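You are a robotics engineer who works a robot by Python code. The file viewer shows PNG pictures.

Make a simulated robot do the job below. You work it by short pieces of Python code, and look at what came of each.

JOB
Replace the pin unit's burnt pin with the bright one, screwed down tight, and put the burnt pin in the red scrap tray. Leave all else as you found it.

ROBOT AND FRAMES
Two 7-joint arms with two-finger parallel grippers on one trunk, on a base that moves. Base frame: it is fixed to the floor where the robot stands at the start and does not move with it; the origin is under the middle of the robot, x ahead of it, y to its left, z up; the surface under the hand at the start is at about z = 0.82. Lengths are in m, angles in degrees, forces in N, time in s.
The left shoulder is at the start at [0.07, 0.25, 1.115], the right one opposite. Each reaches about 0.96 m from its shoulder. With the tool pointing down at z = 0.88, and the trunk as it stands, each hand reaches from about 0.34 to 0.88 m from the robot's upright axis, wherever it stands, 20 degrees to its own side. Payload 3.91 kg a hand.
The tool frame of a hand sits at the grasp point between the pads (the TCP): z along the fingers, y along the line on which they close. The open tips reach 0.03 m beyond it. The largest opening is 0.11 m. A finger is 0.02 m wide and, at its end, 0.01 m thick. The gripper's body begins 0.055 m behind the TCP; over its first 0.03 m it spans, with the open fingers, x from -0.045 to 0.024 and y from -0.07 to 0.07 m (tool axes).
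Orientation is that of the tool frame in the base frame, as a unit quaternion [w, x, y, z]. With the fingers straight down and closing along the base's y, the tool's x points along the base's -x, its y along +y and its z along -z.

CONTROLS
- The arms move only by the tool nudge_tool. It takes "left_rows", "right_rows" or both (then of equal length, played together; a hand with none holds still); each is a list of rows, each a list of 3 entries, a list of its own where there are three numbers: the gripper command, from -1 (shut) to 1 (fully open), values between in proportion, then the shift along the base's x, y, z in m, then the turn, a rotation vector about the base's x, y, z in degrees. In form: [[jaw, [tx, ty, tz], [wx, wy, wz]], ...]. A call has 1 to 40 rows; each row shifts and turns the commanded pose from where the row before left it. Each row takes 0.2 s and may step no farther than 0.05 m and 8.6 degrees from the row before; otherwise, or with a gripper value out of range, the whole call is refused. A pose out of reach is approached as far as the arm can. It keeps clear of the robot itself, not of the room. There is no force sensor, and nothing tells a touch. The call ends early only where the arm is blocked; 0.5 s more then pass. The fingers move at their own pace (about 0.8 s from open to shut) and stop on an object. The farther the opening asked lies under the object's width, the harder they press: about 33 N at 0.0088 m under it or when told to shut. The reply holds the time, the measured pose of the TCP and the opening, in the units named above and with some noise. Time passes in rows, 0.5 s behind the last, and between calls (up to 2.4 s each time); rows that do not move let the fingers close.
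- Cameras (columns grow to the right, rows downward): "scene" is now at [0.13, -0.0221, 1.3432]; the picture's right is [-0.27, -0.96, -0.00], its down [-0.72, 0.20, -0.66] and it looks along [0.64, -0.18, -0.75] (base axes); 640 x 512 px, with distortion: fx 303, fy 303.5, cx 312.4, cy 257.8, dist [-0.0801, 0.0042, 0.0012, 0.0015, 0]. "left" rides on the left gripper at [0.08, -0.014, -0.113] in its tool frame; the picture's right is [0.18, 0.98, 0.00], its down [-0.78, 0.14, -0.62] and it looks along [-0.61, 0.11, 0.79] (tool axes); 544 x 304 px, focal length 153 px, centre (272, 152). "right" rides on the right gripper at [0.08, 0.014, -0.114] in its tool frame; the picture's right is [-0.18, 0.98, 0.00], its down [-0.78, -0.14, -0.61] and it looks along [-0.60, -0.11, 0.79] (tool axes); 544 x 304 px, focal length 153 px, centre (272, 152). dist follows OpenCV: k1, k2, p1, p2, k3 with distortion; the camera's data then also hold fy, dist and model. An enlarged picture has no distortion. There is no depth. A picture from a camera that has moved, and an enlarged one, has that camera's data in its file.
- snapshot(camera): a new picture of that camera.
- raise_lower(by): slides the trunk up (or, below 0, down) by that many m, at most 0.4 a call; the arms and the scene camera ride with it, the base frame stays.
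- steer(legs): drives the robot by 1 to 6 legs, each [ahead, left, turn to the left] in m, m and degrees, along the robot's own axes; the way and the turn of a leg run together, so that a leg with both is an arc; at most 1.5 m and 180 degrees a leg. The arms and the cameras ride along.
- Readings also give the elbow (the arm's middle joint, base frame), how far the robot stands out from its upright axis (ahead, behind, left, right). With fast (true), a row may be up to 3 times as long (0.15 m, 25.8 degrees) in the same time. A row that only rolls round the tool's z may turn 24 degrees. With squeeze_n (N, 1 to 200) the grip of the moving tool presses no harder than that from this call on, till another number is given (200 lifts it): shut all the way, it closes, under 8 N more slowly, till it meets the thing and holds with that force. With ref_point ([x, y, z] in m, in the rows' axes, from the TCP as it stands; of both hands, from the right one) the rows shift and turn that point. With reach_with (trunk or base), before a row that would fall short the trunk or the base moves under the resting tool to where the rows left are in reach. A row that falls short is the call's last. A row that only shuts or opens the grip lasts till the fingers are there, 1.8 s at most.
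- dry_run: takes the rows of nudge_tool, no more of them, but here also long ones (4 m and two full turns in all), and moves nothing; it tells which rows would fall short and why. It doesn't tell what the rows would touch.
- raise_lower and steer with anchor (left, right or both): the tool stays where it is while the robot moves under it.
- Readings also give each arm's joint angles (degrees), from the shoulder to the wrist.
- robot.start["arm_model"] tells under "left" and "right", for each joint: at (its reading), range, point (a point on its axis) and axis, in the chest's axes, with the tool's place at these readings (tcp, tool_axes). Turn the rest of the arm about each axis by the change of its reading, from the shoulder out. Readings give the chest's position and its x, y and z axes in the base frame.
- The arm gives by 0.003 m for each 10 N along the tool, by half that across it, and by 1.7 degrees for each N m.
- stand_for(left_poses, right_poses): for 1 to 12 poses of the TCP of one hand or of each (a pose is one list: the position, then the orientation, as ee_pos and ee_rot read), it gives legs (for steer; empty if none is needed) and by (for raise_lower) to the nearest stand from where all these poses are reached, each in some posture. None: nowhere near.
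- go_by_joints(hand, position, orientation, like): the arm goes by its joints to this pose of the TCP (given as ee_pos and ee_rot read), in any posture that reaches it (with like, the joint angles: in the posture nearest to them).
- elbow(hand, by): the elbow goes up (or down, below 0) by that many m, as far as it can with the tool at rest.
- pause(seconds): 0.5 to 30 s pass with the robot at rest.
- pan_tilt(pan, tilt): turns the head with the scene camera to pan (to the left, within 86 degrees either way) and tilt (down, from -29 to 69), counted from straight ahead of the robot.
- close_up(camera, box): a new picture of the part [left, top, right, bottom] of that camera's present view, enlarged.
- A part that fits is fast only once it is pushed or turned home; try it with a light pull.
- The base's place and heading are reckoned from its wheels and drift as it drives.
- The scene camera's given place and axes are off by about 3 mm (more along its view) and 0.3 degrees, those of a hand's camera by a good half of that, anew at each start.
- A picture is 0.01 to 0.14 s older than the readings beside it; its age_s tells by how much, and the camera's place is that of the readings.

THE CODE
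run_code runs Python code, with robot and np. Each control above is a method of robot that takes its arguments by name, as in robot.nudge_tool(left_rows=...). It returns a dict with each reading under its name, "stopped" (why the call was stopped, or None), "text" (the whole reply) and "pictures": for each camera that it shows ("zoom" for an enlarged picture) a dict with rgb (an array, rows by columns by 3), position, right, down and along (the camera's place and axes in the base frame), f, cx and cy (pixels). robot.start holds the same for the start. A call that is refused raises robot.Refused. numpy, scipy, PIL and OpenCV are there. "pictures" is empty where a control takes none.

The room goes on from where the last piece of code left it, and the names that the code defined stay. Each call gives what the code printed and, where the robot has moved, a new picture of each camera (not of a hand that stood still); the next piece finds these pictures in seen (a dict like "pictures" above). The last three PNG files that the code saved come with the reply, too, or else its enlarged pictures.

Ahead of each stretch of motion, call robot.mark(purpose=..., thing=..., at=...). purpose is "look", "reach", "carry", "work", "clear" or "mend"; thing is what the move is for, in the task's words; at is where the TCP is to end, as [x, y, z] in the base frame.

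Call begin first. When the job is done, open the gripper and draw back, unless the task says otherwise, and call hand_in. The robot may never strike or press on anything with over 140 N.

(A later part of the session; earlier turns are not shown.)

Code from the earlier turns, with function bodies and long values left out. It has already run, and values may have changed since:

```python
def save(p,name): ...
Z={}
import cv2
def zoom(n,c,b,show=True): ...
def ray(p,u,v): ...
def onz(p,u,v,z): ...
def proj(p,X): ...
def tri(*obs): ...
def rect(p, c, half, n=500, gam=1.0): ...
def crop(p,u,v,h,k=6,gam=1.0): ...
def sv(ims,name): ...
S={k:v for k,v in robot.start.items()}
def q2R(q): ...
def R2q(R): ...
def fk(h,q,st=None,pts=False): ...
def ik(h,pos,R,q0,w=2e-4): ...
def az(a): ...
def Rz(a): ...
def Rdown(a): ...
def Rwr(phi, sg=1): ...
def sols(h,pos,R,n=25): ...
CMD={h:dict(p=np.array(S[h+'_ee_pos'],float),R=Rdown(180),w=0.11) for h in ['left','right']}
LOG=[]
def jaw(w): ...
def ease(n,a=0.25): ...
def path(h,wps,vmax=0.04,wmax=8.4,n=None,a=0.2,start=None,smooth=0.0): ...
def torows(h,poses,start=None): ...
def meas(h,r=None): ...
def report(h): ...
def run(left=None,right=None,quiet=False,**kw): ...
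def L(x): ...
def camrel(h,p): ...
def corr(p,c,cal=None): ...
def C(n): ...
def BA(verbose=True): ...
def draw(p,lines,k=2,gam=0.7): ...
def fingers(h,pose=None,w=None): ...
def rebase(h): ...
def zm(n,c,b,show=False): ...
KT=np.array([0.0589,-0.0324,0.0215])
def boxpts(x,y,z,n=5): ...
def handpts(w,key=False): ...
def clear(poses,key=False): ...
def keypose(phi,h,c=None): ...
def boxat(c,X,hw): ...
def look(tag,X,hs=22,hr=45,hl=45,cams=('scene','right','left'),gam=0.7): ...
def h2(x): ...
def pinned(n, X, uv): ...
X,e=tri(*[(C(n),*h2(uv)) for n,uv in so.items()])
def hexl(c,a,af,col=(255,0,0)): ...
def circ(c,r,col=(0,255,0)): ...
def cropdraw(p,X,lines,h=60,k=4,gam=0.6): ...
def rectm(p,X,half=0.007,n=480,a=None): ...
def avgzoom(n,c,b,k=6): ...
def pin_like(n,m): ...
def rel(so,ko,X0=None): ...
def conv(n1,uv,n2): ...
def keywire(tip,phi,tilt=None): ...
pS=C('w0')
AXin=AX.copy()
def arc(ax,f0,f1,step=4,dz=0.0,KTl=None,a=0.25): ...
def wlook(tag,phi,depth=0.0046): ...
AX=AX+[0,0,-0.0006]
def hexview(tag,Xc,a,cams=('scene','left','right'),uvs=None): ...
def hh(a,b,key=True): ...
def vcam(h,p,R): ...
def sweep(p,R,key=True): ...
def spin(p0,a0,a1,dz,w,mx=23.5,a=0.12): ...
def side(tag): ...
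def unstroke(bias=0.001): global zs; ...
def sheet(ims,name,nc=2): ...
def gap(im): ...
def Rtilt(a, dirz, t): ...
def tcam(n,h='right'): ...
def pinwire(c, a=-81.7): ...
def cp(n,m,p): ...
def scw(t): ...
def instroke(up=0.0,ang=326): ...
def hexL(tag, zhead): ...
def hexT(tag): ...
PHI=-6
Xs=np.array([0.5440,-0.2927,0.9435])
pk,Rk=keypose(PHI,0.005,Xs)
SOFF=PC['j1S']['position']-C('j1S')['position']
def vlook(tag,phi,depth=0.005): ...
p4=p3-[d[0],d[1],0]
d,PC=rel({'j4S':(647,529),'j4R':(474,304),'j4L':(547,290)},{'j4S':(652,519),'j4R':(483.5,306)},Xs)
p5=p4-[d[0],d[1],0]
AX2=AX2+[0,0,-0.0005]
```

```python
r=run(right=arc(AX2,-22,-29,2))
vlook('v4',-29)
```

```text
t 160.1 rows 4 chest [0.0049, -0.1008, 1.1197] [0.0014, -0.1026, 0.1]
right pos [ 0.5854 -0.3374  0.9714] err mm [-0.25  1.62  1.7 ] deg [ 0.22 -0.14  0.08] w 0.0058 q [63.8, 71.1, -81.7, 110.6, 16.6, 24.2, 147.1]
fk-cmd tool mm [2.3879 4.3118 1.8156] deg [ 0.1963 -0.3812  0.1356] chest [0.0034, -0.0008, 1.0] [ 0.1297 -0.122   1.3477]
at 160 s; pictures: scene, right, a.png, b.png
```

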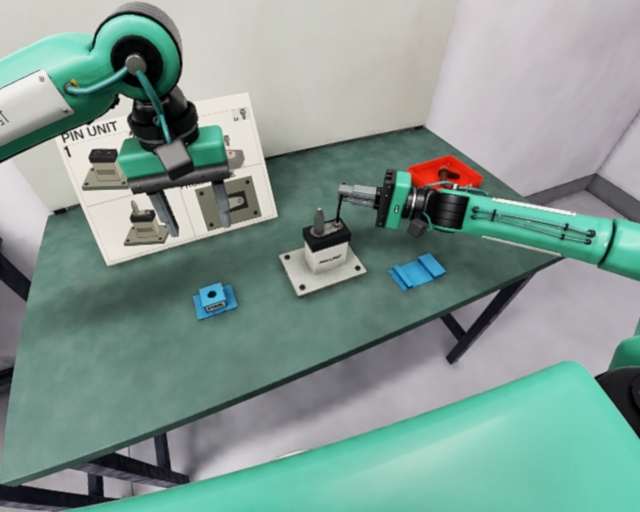

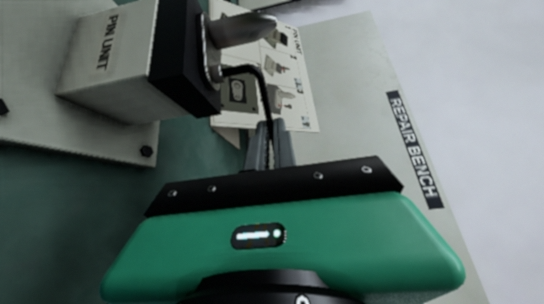

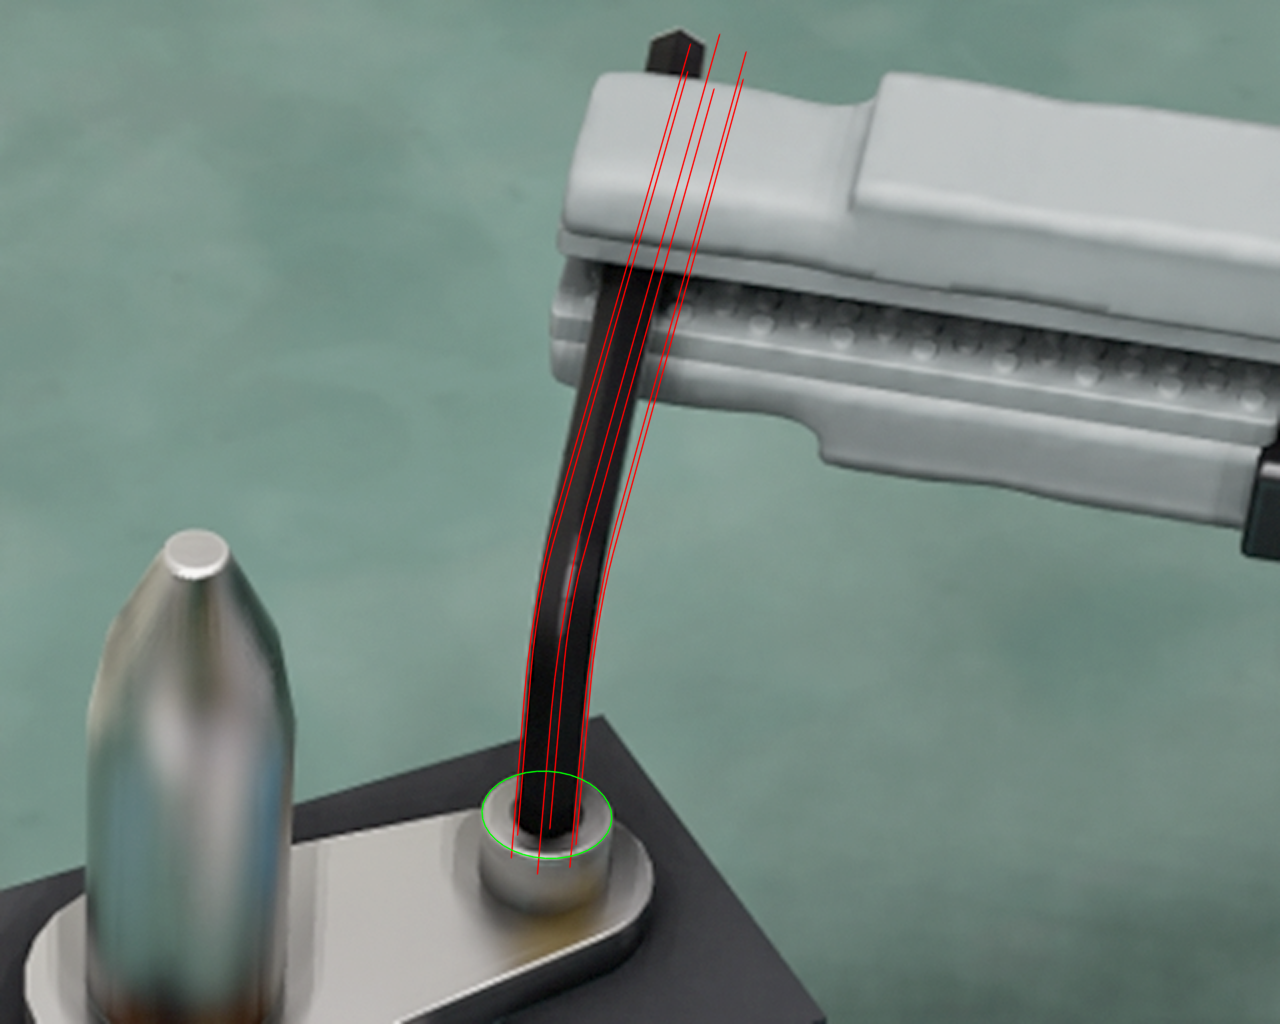

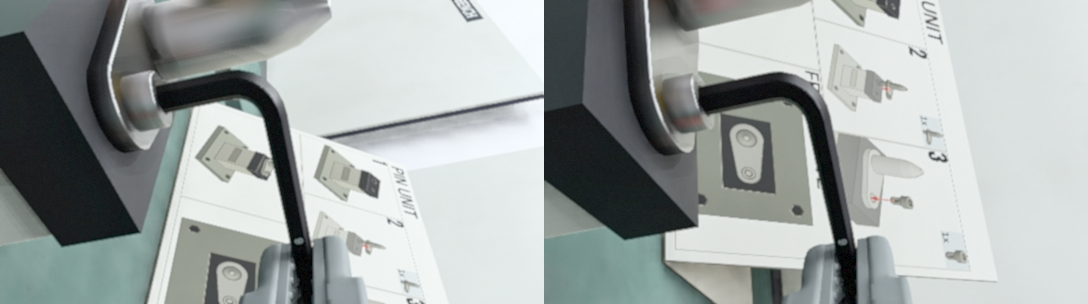

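```python
robot.mark(purpose='work',thing='screw',at=L(arc(AX2,-29,-46)[-1][0]))
r=run(right=arc(AX2,-29,-38,2))
vlook('v5',-38)
```

```text
t 161.3 rows 5 chest [0.0049, -0.1006, 1.1197] [0.0014, -0.1026, 0.2]
right pos [ 0.5784 -0.345   0.971 ] err mm [ 0.66 -0.14  1.3 ] deg [ 0.18 -0.23 -0.13] w 0.0058 q [50.0, 72.9, -67.6, 116.7, 30.2, 13.1, 131.4]
fk-cmd tool mm [1.9535 4.8555 1.3783] deg [ 0.0315 -0.5959 -0.1939] chest [0.0035, -0.0006, 1.0] [ 0.1297 -0.1217  1.3477]
at 161 s; pictures: scene, right, a.png, b.png
```

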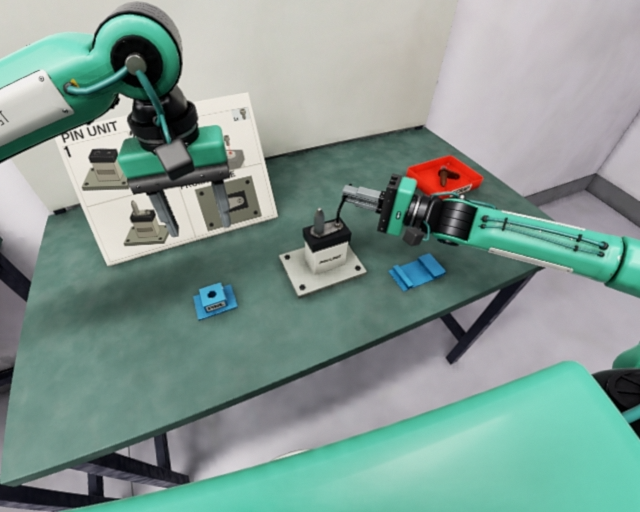

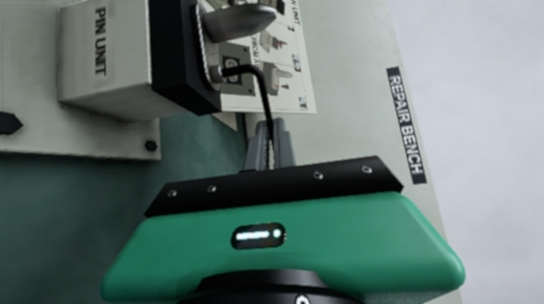

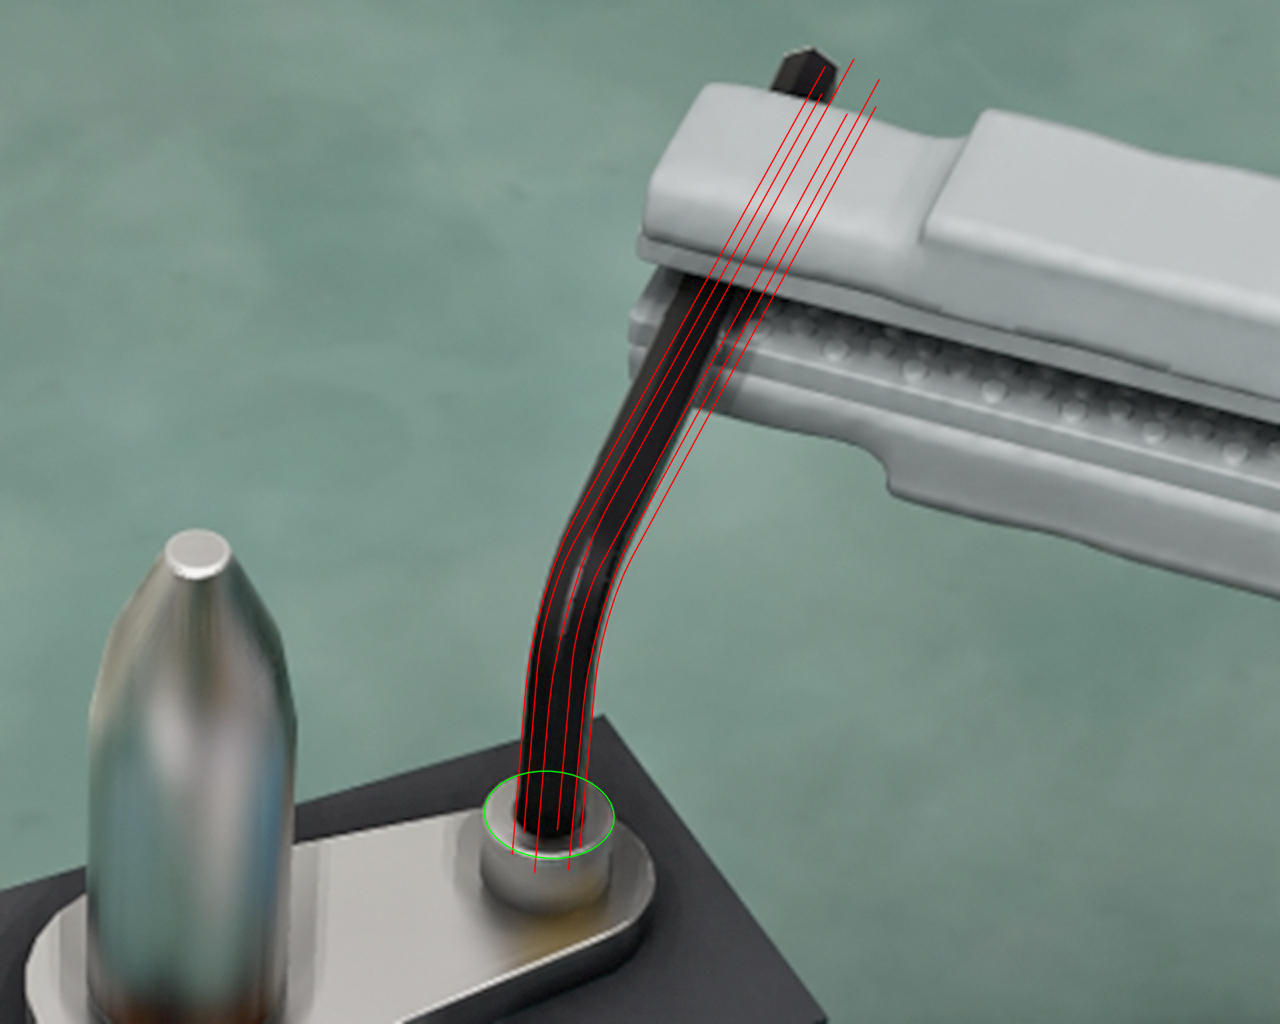

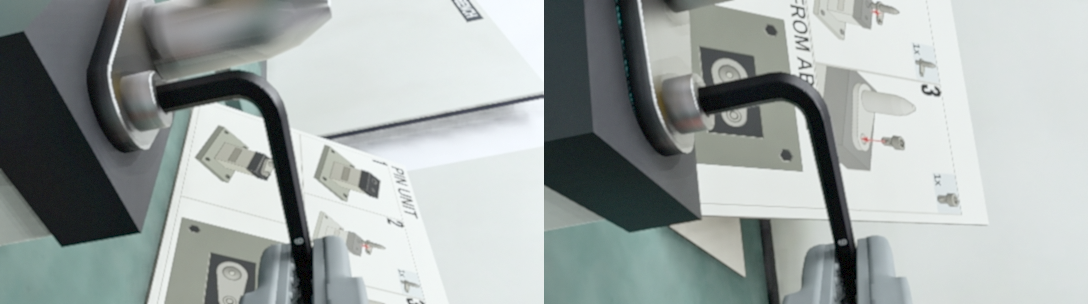

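```python
def handgive(tag,ax,phi,off,guess=None):
    # locate the step corner of the upper finger by the picked pixel; report offset along tool z
    p=C(tag);p['position']=p['position']+off;R=Rwr(phi);t=ax-R@KT
    X0=t+R@np.array([0.0098,0.0040,0.030]);return p,R,X0
ims=[]
offw=pS['position']-C('w0')['position']
sets=[('w0',AXin,-46,offw),('w1',AX,-36,offw),('w2',AX,-24,offw),('w3',AX,0,offw),('v1',AX2+[0,0,.0005],-6,SOFF),('v2',AX2,-14,SOFF),('v3',AX2,-22,SOFF),('v4',AX2,-29,SOFF),('v5',AX2,-38,SOFF)]
for tag,ax,phi,off in sets:
    # put the commanded axis on the socket in the picture frame
    Xr=X if tag[0]=='w' else Xs
    ax=np.r_[Xr[:2],Xr[2]-0.0046]
    p,R,X0=handgive(tag,ax,phi,off)
    ls=[([X0-R[:,2]*0.02,X0,X0-R[:,0]*0.0196],(255,0,0))]+[([X0+R[:,2]*k*0.001,X0+R[:,2]*k*0.001+[0,0,-0.0015]],(255,255,0)) for k in (1,2,3)]
    im=cropdraw(p,X0-R[:,2]*0.004,ls,45,5,0.7).copy();cv2.putText(im,tag,(5,25),0,0.8,(255,255,0),2);ims.append(im)
sheet(ims,'a.png',3)
for t in ['v1','v2','v3','v4','v5']: print(t,Z[t]['position'],Z[t]['along'],Z[t]['right'])
for t in ['w0','w1','w2','w3']: print(t,Z[t]['position'],Z[t]['along'],Z[t]['right'])
```

```text
v1 [ 0.1301 -0.1225  1.3476] [ 0.6351 -0.1746 -0.7524] [-0.2653 -0.9642 -0.0002]
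v2 [ 0.13   -0.1223  1.3476] [ 0.6352 -0.1746 -0.7523] [-0.2651 -0.9642 -0.0001]
v3 [ 0.1296 -0.1221  1.3477] [ 0.6355 -0.1747 -0.7521] [-0.2651 -0.9642 -0.0001]
v4 [ 0.1297 -0.122   1.3477] [ 0.6354 -0.1748 -0.7522] [-0.2652 -0.9642  0.0001]
v5 [ 0.1297 -0.1217  1.3477] [ 0.6354 -0.1749 -0.7521] [-0.2651 -0.9642  0.0003]
w0 [ 0.1299 -0.1222  1.3438] [ 0.6352 -0.1748 -0.7523] [-0.2653 -0.9642  0.    ]
w1 [ 0.1297 -0.122   1.344 ] [ 0.6353 -0.1749 -0.7522] [-0.2653 -0.9642  0.0001]
w2 [ 0.1302 -0.122   1.344 ] [ 0.6351 -0.1749 -0.7524] [-0.2653 -0.9642  0.0002]
w3 [ 0.1309 -0.1217  1.3437] [ 0.6346 -0.1751 -0.7527] [-0.2654 -0.9641  0.0006]
at 161 s; pictures: a.png
```

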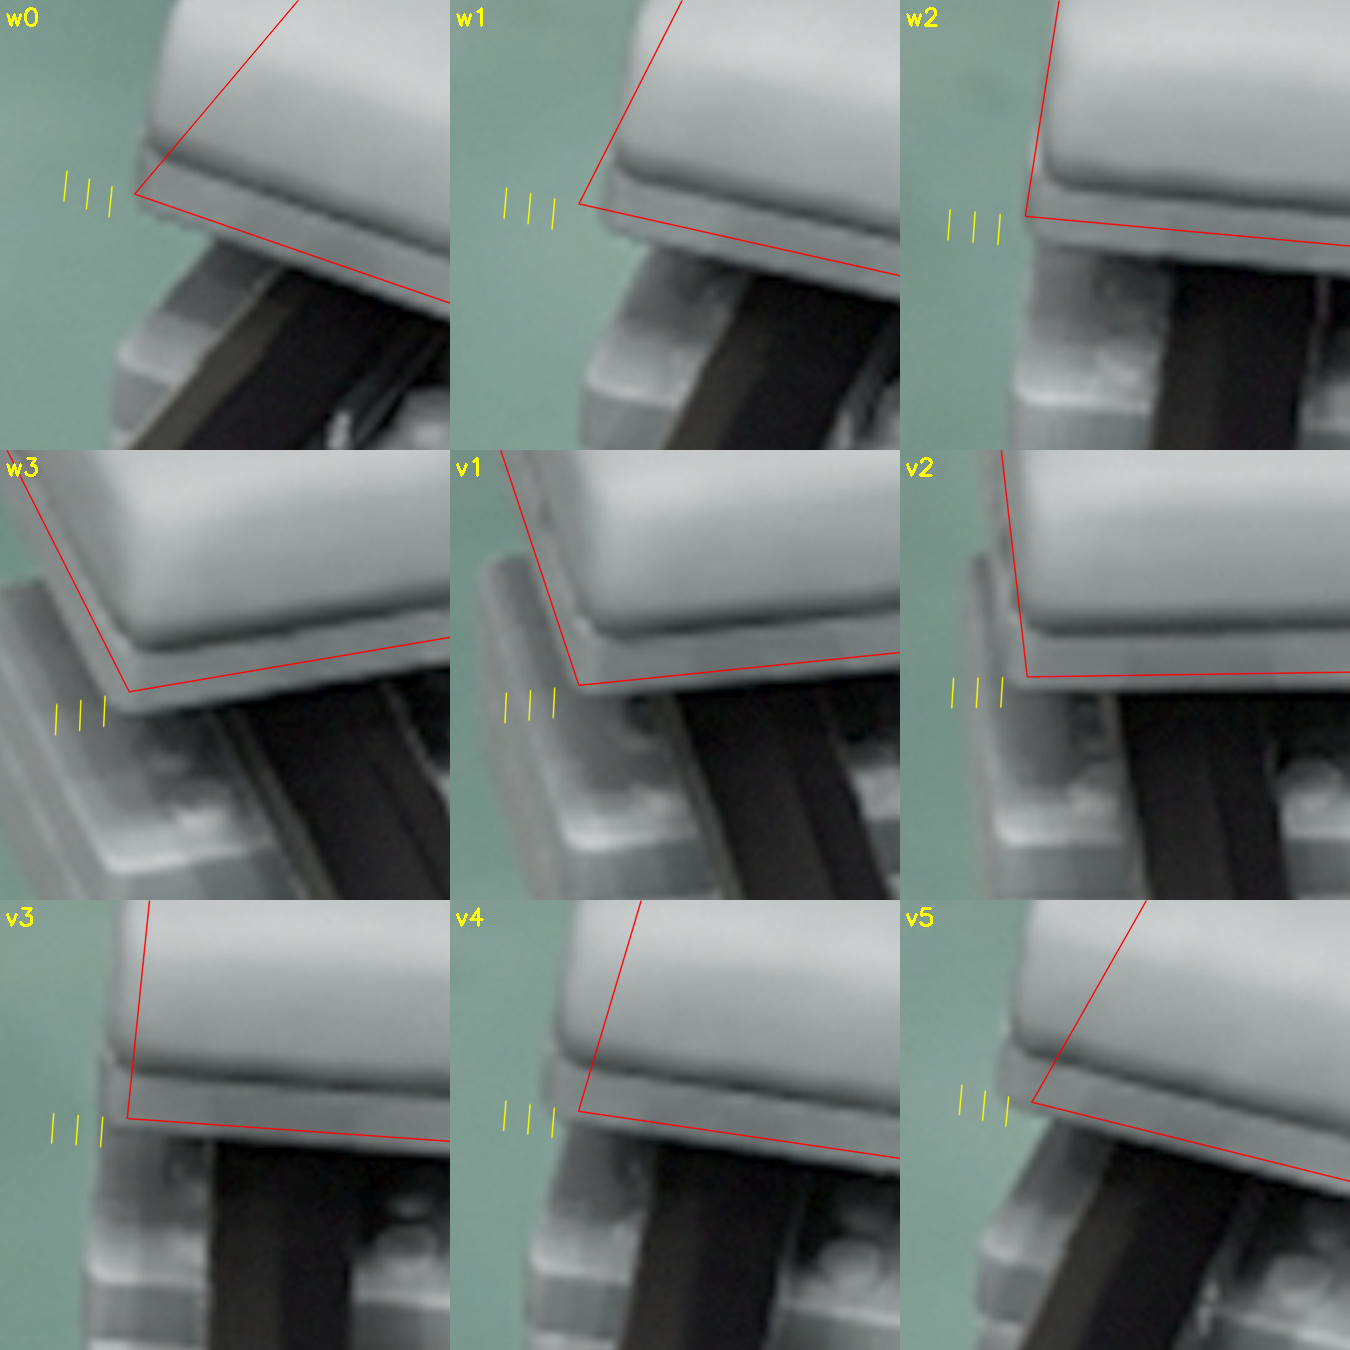

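```python
print(robot.dry_run(right_rows=torows('right',arc(AX2,-38,-75,3)))['text'])
robot.mark(purpose='work',thing='screw',at=L(arc(AX2,-38,-60)[-1][0]))
r=run(right=arc(AX2,-38,-50,2))
vlook('v6',-50)
```

```text
every row is in reach
t 163.0 rows 6 chest [0.0051, -0.1005, 1.1196] [0.0015, -0.1026, 0.1]
right pos [ 0.5684 -0.3493  0.9722] err mm [2.45 1.3  2.5 ] deg [-0.1  -0.22 -0.09] w 0.0058 q [14.7, 64.1, -27.2, 124.2, 38.0, -5.7, 114.9]
fk-cmd tool mm [2.6791 5.0239 1.8245] deg [-0.096  -0.4427 -0.0358] chest [0.0036, -0.0005, 1.0] [ 0.1299 -0.1216  1.3476]
at 163 s; pictures: scene, right, a.png, b.png
```

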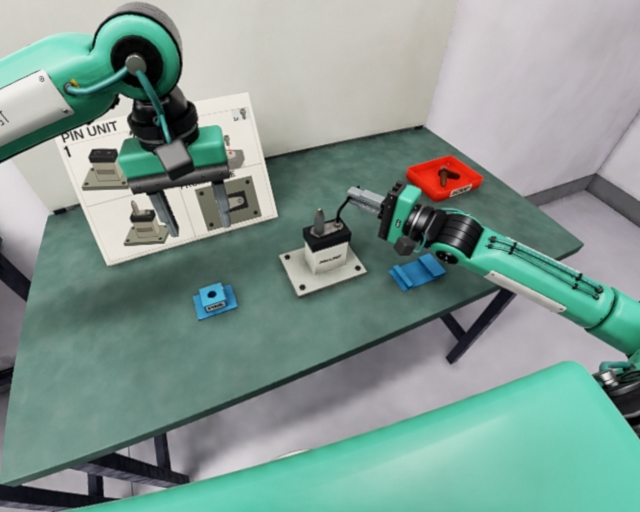

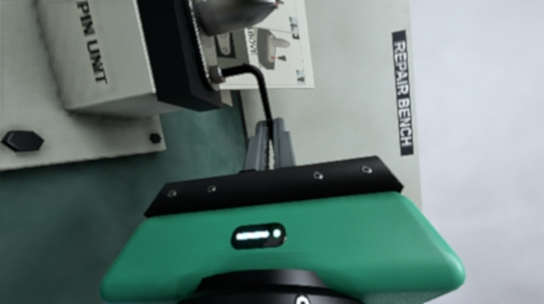

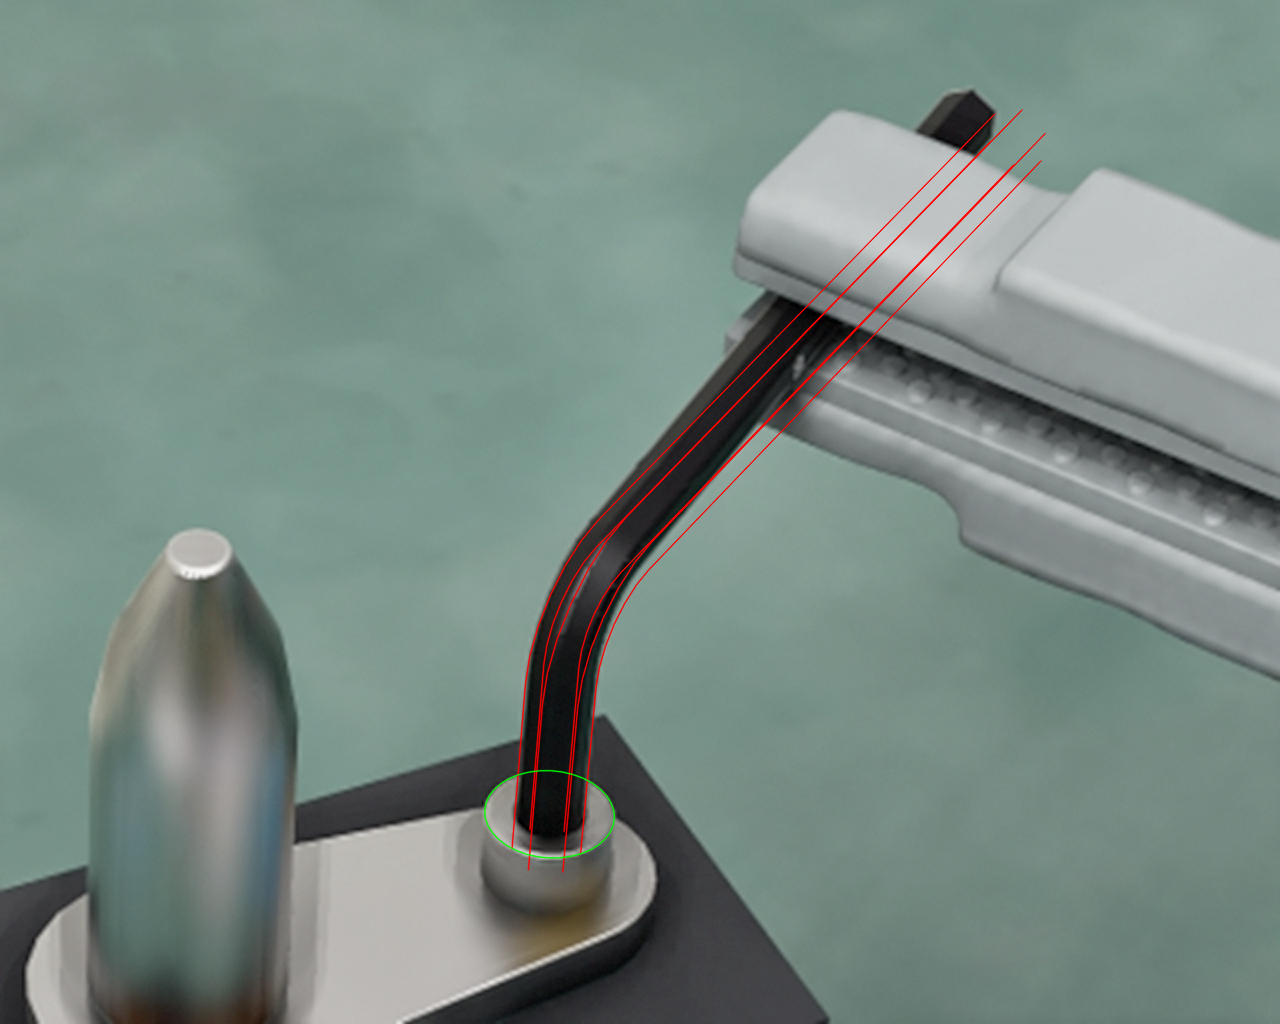

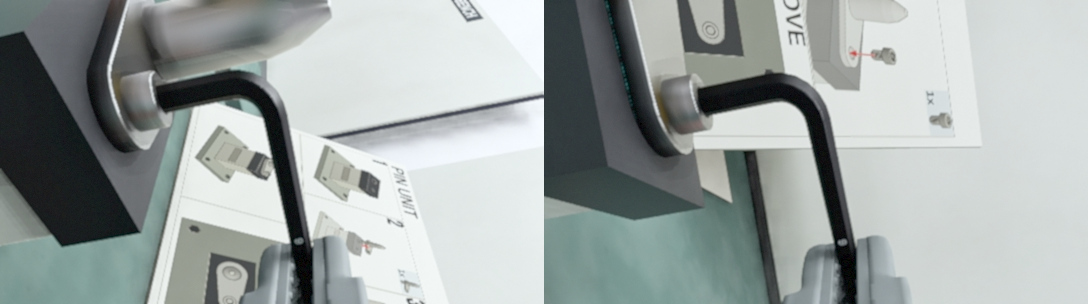

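```python
print(S['right_elbow'])
robot.mark(purpose='work',thing='screw',at=L(arc(AX2,-50,-64)[-1][0]))
r=run(right=arc(AX2,-50,-64,2.2))
print(S['right_elbow'])
zm('v7','scene',boxat('scene',Xs+[0.015,-0.03,0.02],34));zm('v7R','right',[190,40,330,140])
vlook('v7',-64)
def givesheet(sets,name):
    ims=[]
    for tag,phi in sets:
        p,R,X0=handgive(tag,np.r_[Xs[:2],Xs[2]-0.0046],phi,SOFF)
        ls=[([X0-R[:,2]*0.02,X0,X0-R[:,0]*0.0196],(255,0,0))]+[([X0+R[:,2]*k*0.001,X0+R[:,2]*k*0.001+[0,0,-0.0015]],(255,255,0)) for k in (1,2,3,4,5)]
        im=cropdraw(p,X0-R[:,2]*0.002,ls,45,5,0.7).copy();cv2.putText(im,tag,(5,25),0,0.8,(255,255,0),2);ims.append(im)
    sheet(ims,name,3)
givesheet([('v5',-38),('v6',-50),('v7',-64)],'c.png')
```

```text
[0.1349, -0.7059, 0.9462]
t 164.7 rows 7 chest [0.0037, -0.1003, 1.1174] [0.0015, -0.1026, 0.1]
right pos [ 0.5528 -0.3532  0.9711] err mm [1.74 0.82 1.4 ] deg [-0.07  0.04  0.17] w 0.0058 q [1.5, 45.4, -9.0, 131.8, 23.9, -26.1, 114.1]
[0.0958, -0.6356, 0.8379]
fk-cmd tool mm [3.0083 4.0306 0.3191] deg [-0.1221 -0.2396  0.1086] chest [0.0037, -0.0003, 1.0] [ 0.13   -0.1213  1.3463]
at 165 s; pictures: scene, right, a.png, b.png, c.png
```

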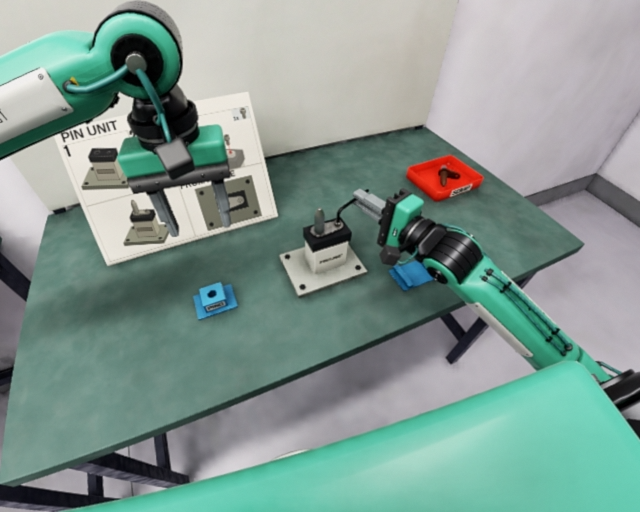

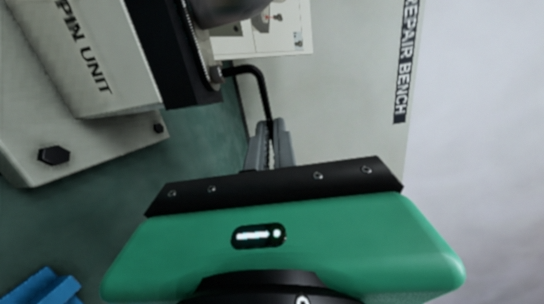

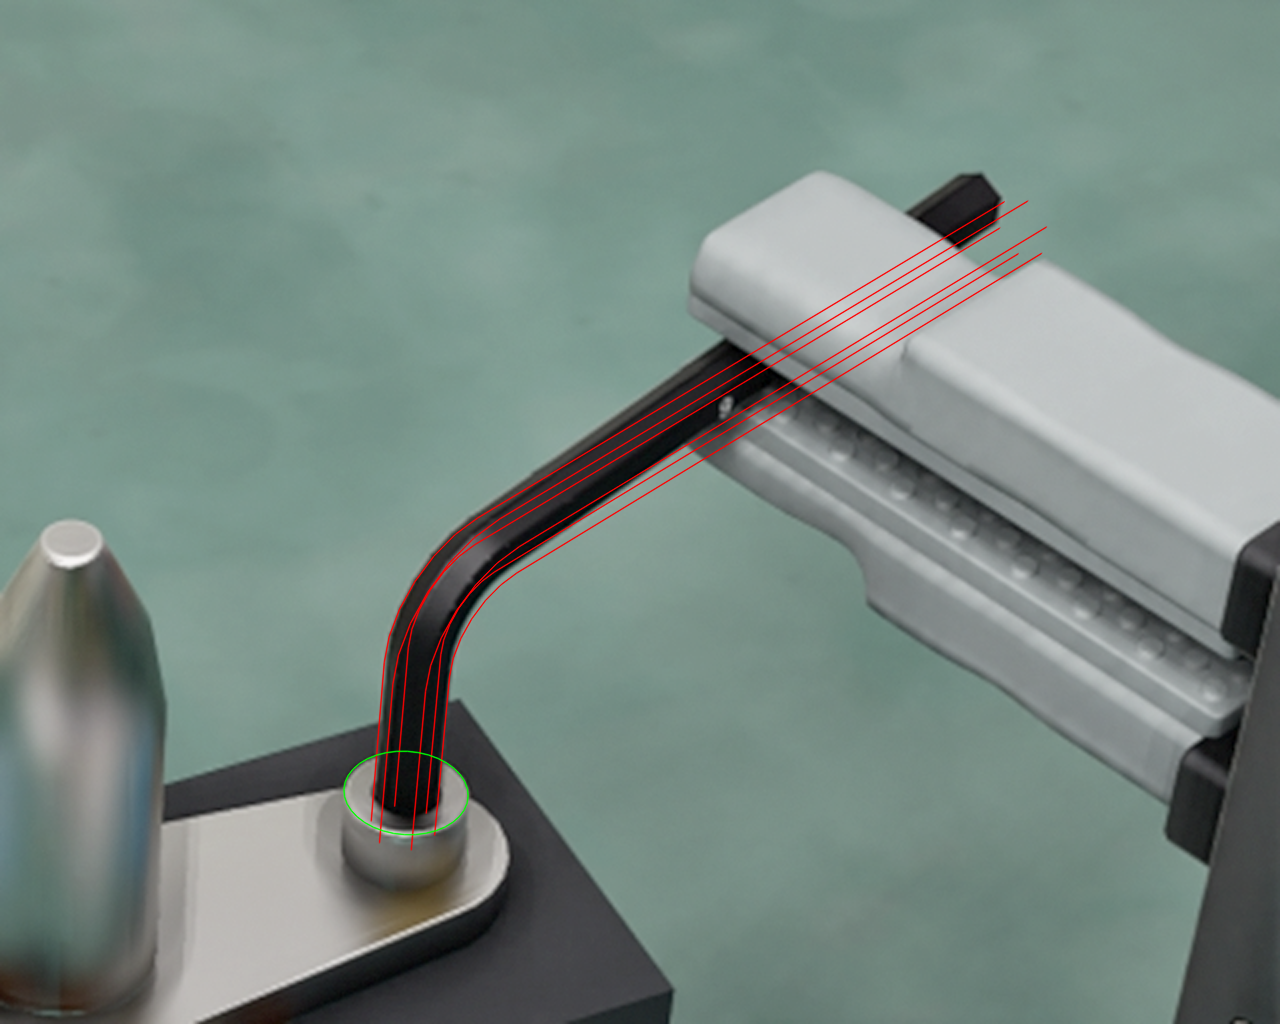

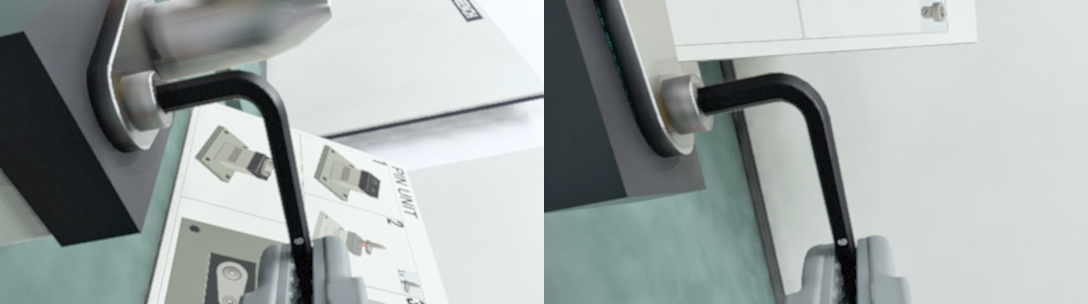

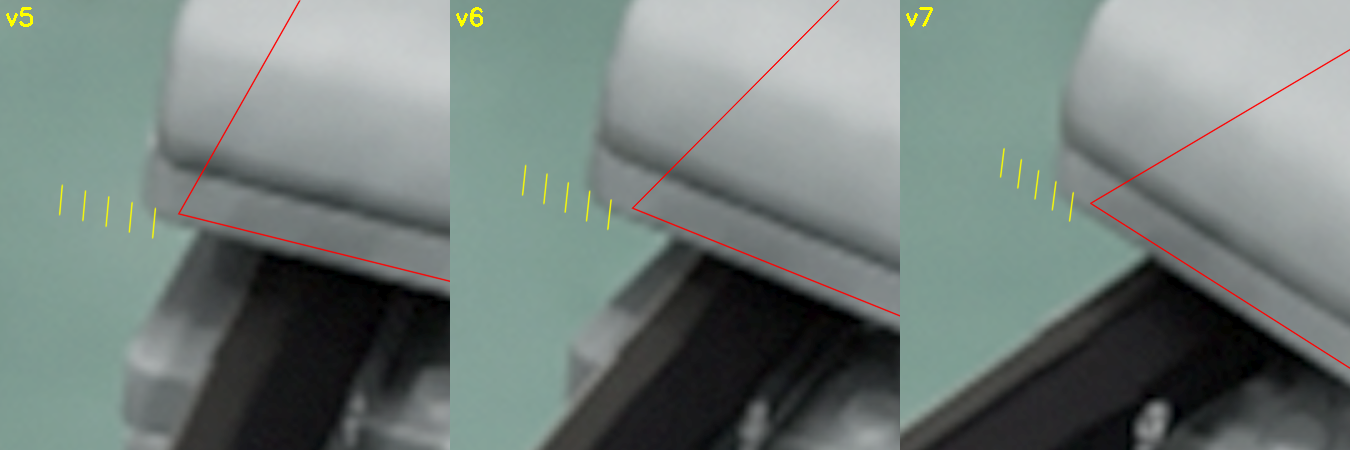

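```python
rows=[];Y=[];T=[]
for c,rr in LOG:
    f=np.zeros((3,2));ch=np.array(rr['chest position'])[:2]*0+np.array(rr['robot x, y, heading'][:2])
    for h in ['left','right']:
        p,R,P=fk(h,rr[h+'_joint angles'],rr,True)
        f+=np.array([P[3][:2]-ch,P[5][:2]-ch,p[:2]-ch])
    rows.append(f);Y.append(rr['chest axes'][2][:2]);T.append(rr['time_s'])
rows=np.array(rows);Y=np.array(Y);T=np.array(T)
free=~(((T>10)&(T<11))|((T>22)&(T<27))|((T>32.5)&(T<70))|((T>102)&(T<103))|((T>114)&(T<150))|((T>154)&(T<154.5))|(T>156))
A=np.zeros((len(T),2,8));A[:,0,0]=1;A[:,1,1]=1;A[:,0,2:5]=rows[:,:,0];A[:,1,5:8]=rows[:,:,1]
A2=np.concatenate([A[:,:,:2],A[:,:,2:5]+A[:,:,5:8]],2)
for AA in (A2,A):
    x=np.linalg.lstsq(AA[free].reshape(-1,AA.shape[2]),Y[free].ravel(),rcond=None)[0];res=(Y-AA@x)*1e4
    print(x*1e4,'rms',res[free].std(0),free.sum())
    for i,t in enumerate(T):
        if 20<t<28 or t>152 or 10<t<11:
            zt=LOG[i][0]['right']['R'][:2,2];print(t,np.round(res[i],1),'along tool',round(float(res[i]@zt),1),'lever az',round(np.degrees(np.arctan2(zt[1],zt[0]))-90))
```

```text
[ 1.882  -0.2715 24.2284 14.3891  4.8406] rms [1.0604 0.7409] 27
10.2 [-17.1   7.7] along tool 0.0 lever az -90
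20.4 [-0.5 -0.2] along tool -0.5 lever az -46
21.3 [1.1 1.6] along tool 1.9 lever az -46
22.7 [-0.4  0.2] along tool -0.2 lever az -46
23.9 [-3.5  1.9] along tool -0.6 lever az -36
24.9 [-1.1  1.3] along tool 0.8 lever az -24
26.3 [1.2 1.8] along tool 1.8 lever az 0
27.3 [-0.6 -0.1] along tool -0.1 lever az 0
152.9 [0.2 0.8] along tool 0.8 lever az -6
154.2 [-4.8  0.8] along tool 0.2 lever az -6
155.1 [ 0.2 -0.2] along tool -0.2 lever az -6
155.5 [ 0.2 -0.2] along tool -0.2 lever az -6
156.9 [-1.9 -1.3] along tool -1.5 lever az -6
158.0 [-1.8  0.1] along tool -0.3 lever az -14
159.0 [-3.9  1.3] along tool -0.3 lever az -22
160.1 [-2.1  3.4] along tool 2.0 lever az -29
161.3 [0.1 5.4] along tool 4.3 lever az -38
163.0 [2.8 5.6] along tool 5.7 lever az -50
164.7 [5.5 5.3] along tool 7.3 lever az -64
[-2.0426 -0.1912 28.0865 12.3128  8.1798 22.3125 16.1957  3.9581] rms [1.0183 0.7261] 27
10.2 [-16.9   7.8] along tool 0.0 lever az -90
20.4 [-0.6 -0.2] along tool -0.6 lever az -46
21.3 [0.9 1.5] along tool 1.7 lever az -46
22.7 [-0.7  0.2] along tool -0.4 lever az -46
23.9 [-3.9  1.9] along tool -0.7 lever az -36
24.9 [-1.5  1.4] along tool 0.7 lever az -24
26.3 [0.7 2. ] along tool 2.0 lever az 0
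27.3 [-1.   0.1] along tool 0.1 lever az 0
152.9 [0.  0.9] along tool 0.9 lever az -6
154.2 [-4.9  0.8] along tool 0.3 lever az -6
155.1 [ 0.1 -0.1] along tool -0.1 lever az -6
155.5 [ 0.  -0.2] along tool -0.2 lever az -6
156.9 [-2.  -1.2] along tool -1.4 lever az -6
158.0 [-1.9  0.2] along tool -0.3 lever az -14
159.0 [-4.   1.3] along tool -0.3 lever az -22
160.1 [-2.1  3.4] along tool 2.0 lever az -29
161.3 [0.1 5.3] along tool 4.3 lever az -38
163.0 [2.9 5.5] along tool 5.8 lever az -50
164.7 [5.7 5.4] along tool 7.5 lever az -64
at 165 s; pictures: none, as the robot has not moved
```

```python
from scipy.ndimage import map_coordinates, gaussian_filter, gaussian_filter1d
avgzoom('nowS','scene',boxat('scene',Xs,12),5)
def edge_res(p,pts,w=4.0,sign=0):
    g=gaussian_filter(np.asarray(p['rgb']).astype(float).mean(2),0.6);uv=proj(p,np.array(pts));t=np.gradient(uv,axis=0);t/=np.linalg.norm(t,axis=1)[:,None];n=np.c_[t[:,1],-t[:,0]]
    s=np.arange(-w,w+.01,0.1);out=[]
    for a,b in zip(uv,n):
        if not(6<a[0]<g.shape[1]-6 and 6<a[1]<g.shape[0]-6): continue
        pr=map_coordinates(g,[a[1]+s*b[1],a[0]+s*b[0]],order=3);d=np.abs(np.gradient(pr));k=np.argmax(d)
        m=(d>0.6*d[k])&(np.abs(s-s[k])<1.6);out.append(np.r_[b,(s[m]*d[m]).sum()/d[m].sum(),d[k]])
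    return np.array(out)
cFR=np.array([0.5222,-0.3153,0.9304]);cBR=np.array([0.5706,-0.3085,0.9304]);cBLp=np.array([0.5600,-0.2260,0.9304])
def seg(a,b,t0,t1,n=40): return [a+(b-a)*t for t in np.linspace(t0,t1,n)]
def headh(n,arcs=((40,75),(-95,-65))):
    p=C(n)
    for it in range(3):
        E=np.vstack([edge_res(p,seg(cFR,cBR,0.05,0.8),7 if it==0 else 3),edge_res(p,seg(cBR,cBLp,0.2,0.42),7 if it==0 else 3)])
        o=np.linalg.lstsq(E[:,:2],E[:,2],rcond=None)[0];p['cx']+=o[0];p['cy']+=o[1]
    c=np.array([0.5440,-0.2927,0.9432])
    for it in range(3):
        E=np.vstack([edge_res(p,[c+0.0064*az(a) for a in np.linspace(*ar,25)],4 if it==0 else 2.5) for ar in arcs])
        J=np.array([proj(p,c+np.array(d)*1e-3)-proj(p,c) for d in ([0,0,1],az(-112))]).T
        x=np.linalg.lstsq(E[:,:2]@J,E[:,2],rcond=None)[0];c=c+1e-3*(x[0]*np.array([0,0,1])+x[1]*az(-112))
    return (c-[0.5440,-0.2927,0.9432])*1000,p,c
ims=[]
for n in ['u2s','i1S','hxS','i2S','i3S','h1scene','j1S','j3S','j4S','nowS']:
    dd,p,c=headh(n,((20,50),(-90,-62)));print(n,np.round(dd,3),round(Z[n]['f']))
    if n in('i1S','i3S','h1scene','j1S','j4S','nowS'): ims.append(cropdraw(p,c,[([c+0.0064*az(a) for a in np.linspace(*ar,25)],(255,0,0)) for ar in ((20,50),(-90,-62))],55,4))
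sheet(ims,'a.png',3)
```

```text
0.6397303196173161
u2s [0.086 0.214 0.178] 3812
i1S [0.085 0.211 0.189] 3812
hxS [0.087 0.215 0.19 ] 3812
i2S [0.082 0.203 0.237] 3812
i3S [0.089 0.22  0.254] 3812
h1scene [0.096 0.237 0.334] 3812
j1S [0.101 0.251 0.23 ] 3812
j3S [0.092 0.227 0.285] 3812
j4S [0.091 0.224 0.277] 3812
nowS [0.08  0.198 0.242] 3812
at 165 s; pictures: a.png
```

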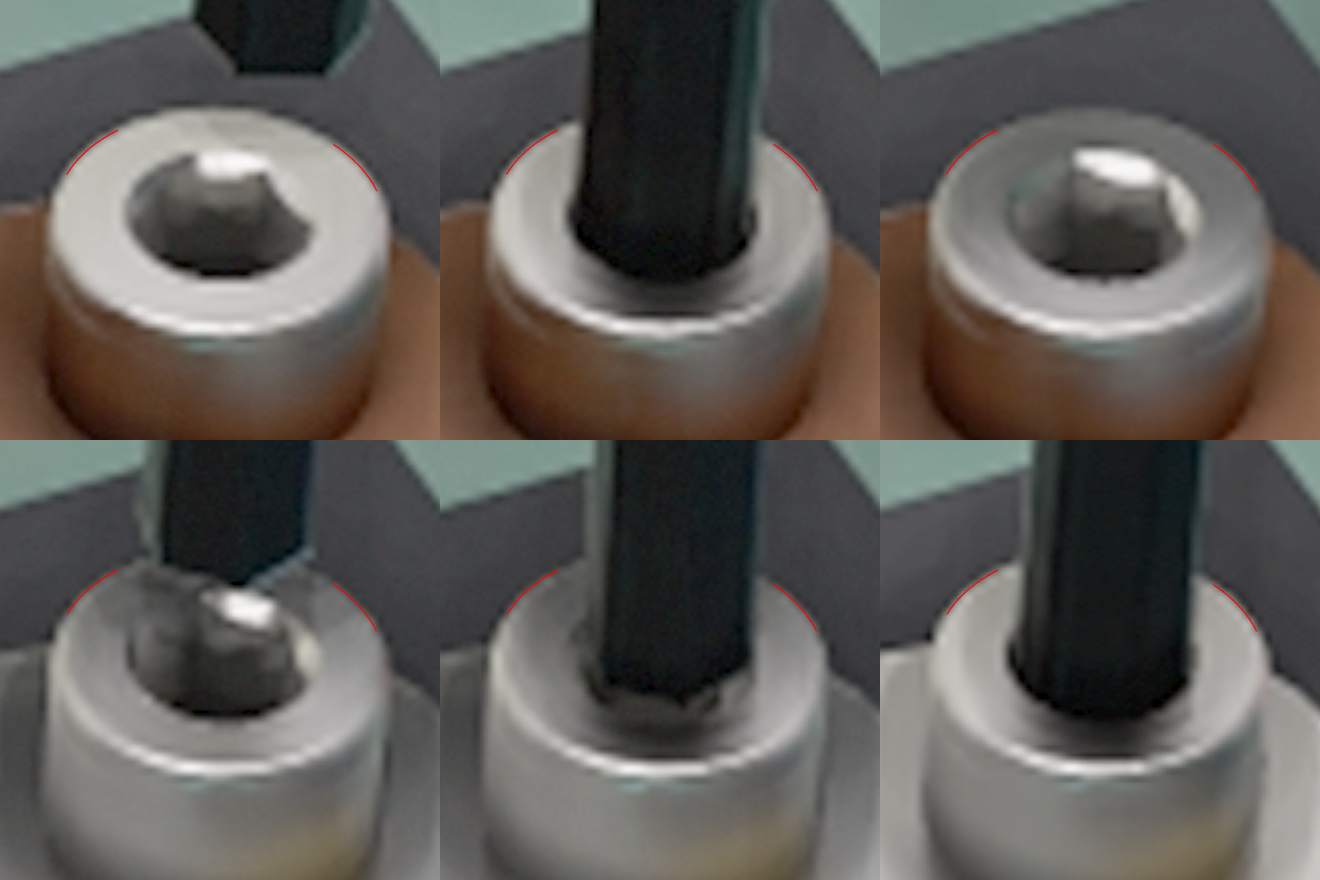

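```python
avgzoom('nowL','left',boxat('left',Xs+[0,0,0.001],11),4);avgzoom('nowR','right',boxat('right',Xs+[0,0,-0.001],14),4)
sv([draw(C('nowL'),[],gam=0.55)],'a.png');sv([draw(C('nowR'),[],gam=0.55)],'b.png')
```

```text
3.9513983062645885
2.1323322027983216
at 165 s; pictures: a.png, b.png
```

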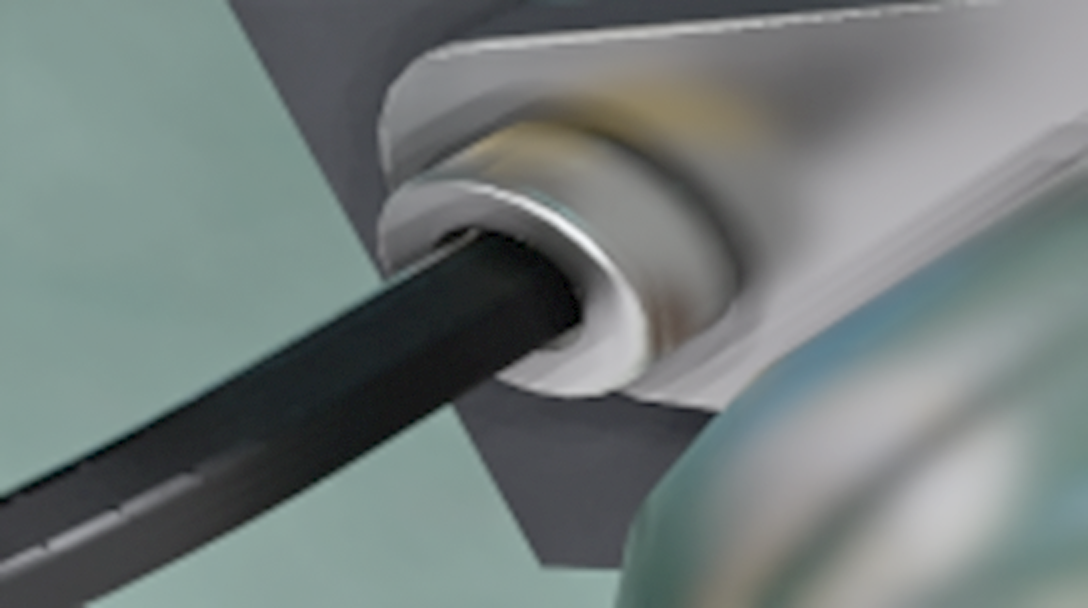

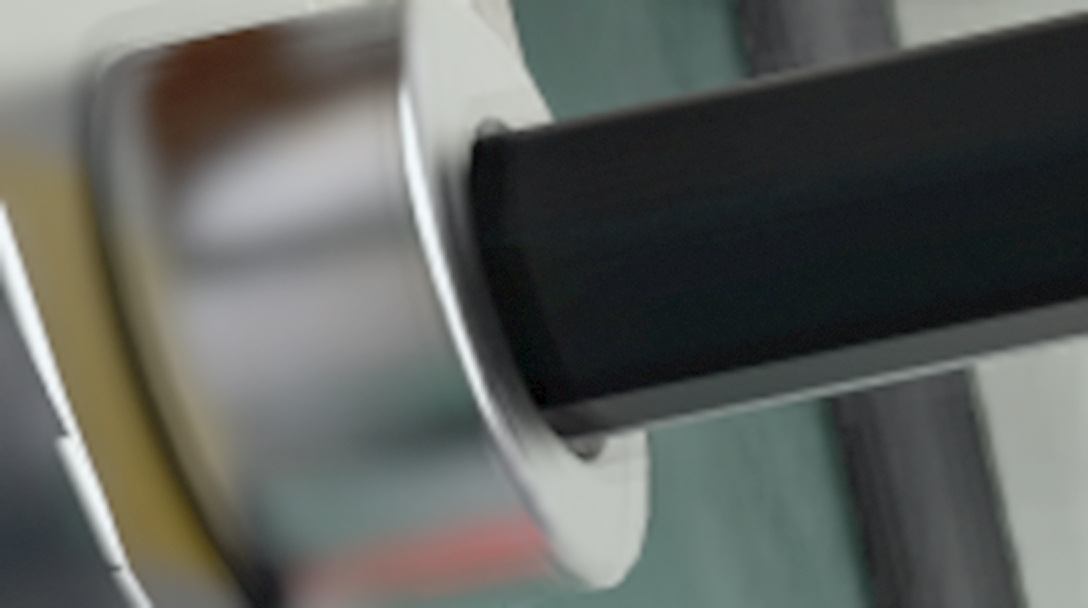

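```python
def rimh(n):
    dd,p,c=headh(n,((20,50),(-90,-62)));g=gaussian_filter(np.asarray(p['rgb']).astype(float).mean(2),0.6)
    c0=np.array([0.5440,-0.2927,0.9432])+[0.00009,0.00022,0];hs=np.arange(-1.5,1.5,0.02);pr=[]
    for h in hs:
        uv=proj(p,np.array([c0+0.0063*az(a)+[0,0,h/1000] for a in np.linspace(145,168,20)]));pr.append(map_coordinates(g,[uv[:,1],uv[:,0]],order=3).mean())
    pr=np.array(pr);k=pr.argmax();m=(pr>pr[k]-12);return round(float((hs[m]*(pr[m]-pr[k]+12)).sum()/(pr[m]-pr[k]+12).sum()),3)
for n in ['u2s','i1S','hxS','i2S','i3S','h1scene','s1S','j1S','j3S','j4S','nowS']:
    try: print(n,rimh(n))
    except Exception as ex: print(n,ex)
for n in ['w0','w1','w2','w3','v1','v2','v3','v4','v5','v6','v7']:
    try: print(n,np.round(headh(n,((20,50),(-90,-62)))[0][2],3),rimh(n))
    except Exception as ex: print(n,ex)
ims=[]
for n,phi in [('v1',-6),('v2',-14),('v3',-22),('v4',-29),('v5',-38),('v6',-50)]:
    im=crop(Z[n+'R'],165,98,32,7,0.5).copy();cv2.putText(im,n,(5,25),0,0.8,(255,255,0),2);ims.append(im)
sheet(ims,'a.png',3)
```

```text
u2s 0.324
i1S 0.332
hxS 0.328
i2S 0.251
i3S 0.286
h1scene 0.416
s1S 0.435
j1S 0.277
j3S 0.229
j4S 0.242
nowS 0.259
w0 0.304 0.247
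w1 0.277 0.25
w2 0.317 0.248
w3 0.308 0.32
v1 0.271 0.256
v2 0.282 0.247
v3 0.286 0.229
v4 0.322 0.261
v5 0.31 0.241
v6 0.278 0.24
v7 0.285 0.25
at 165 s; pictures: a.png
```

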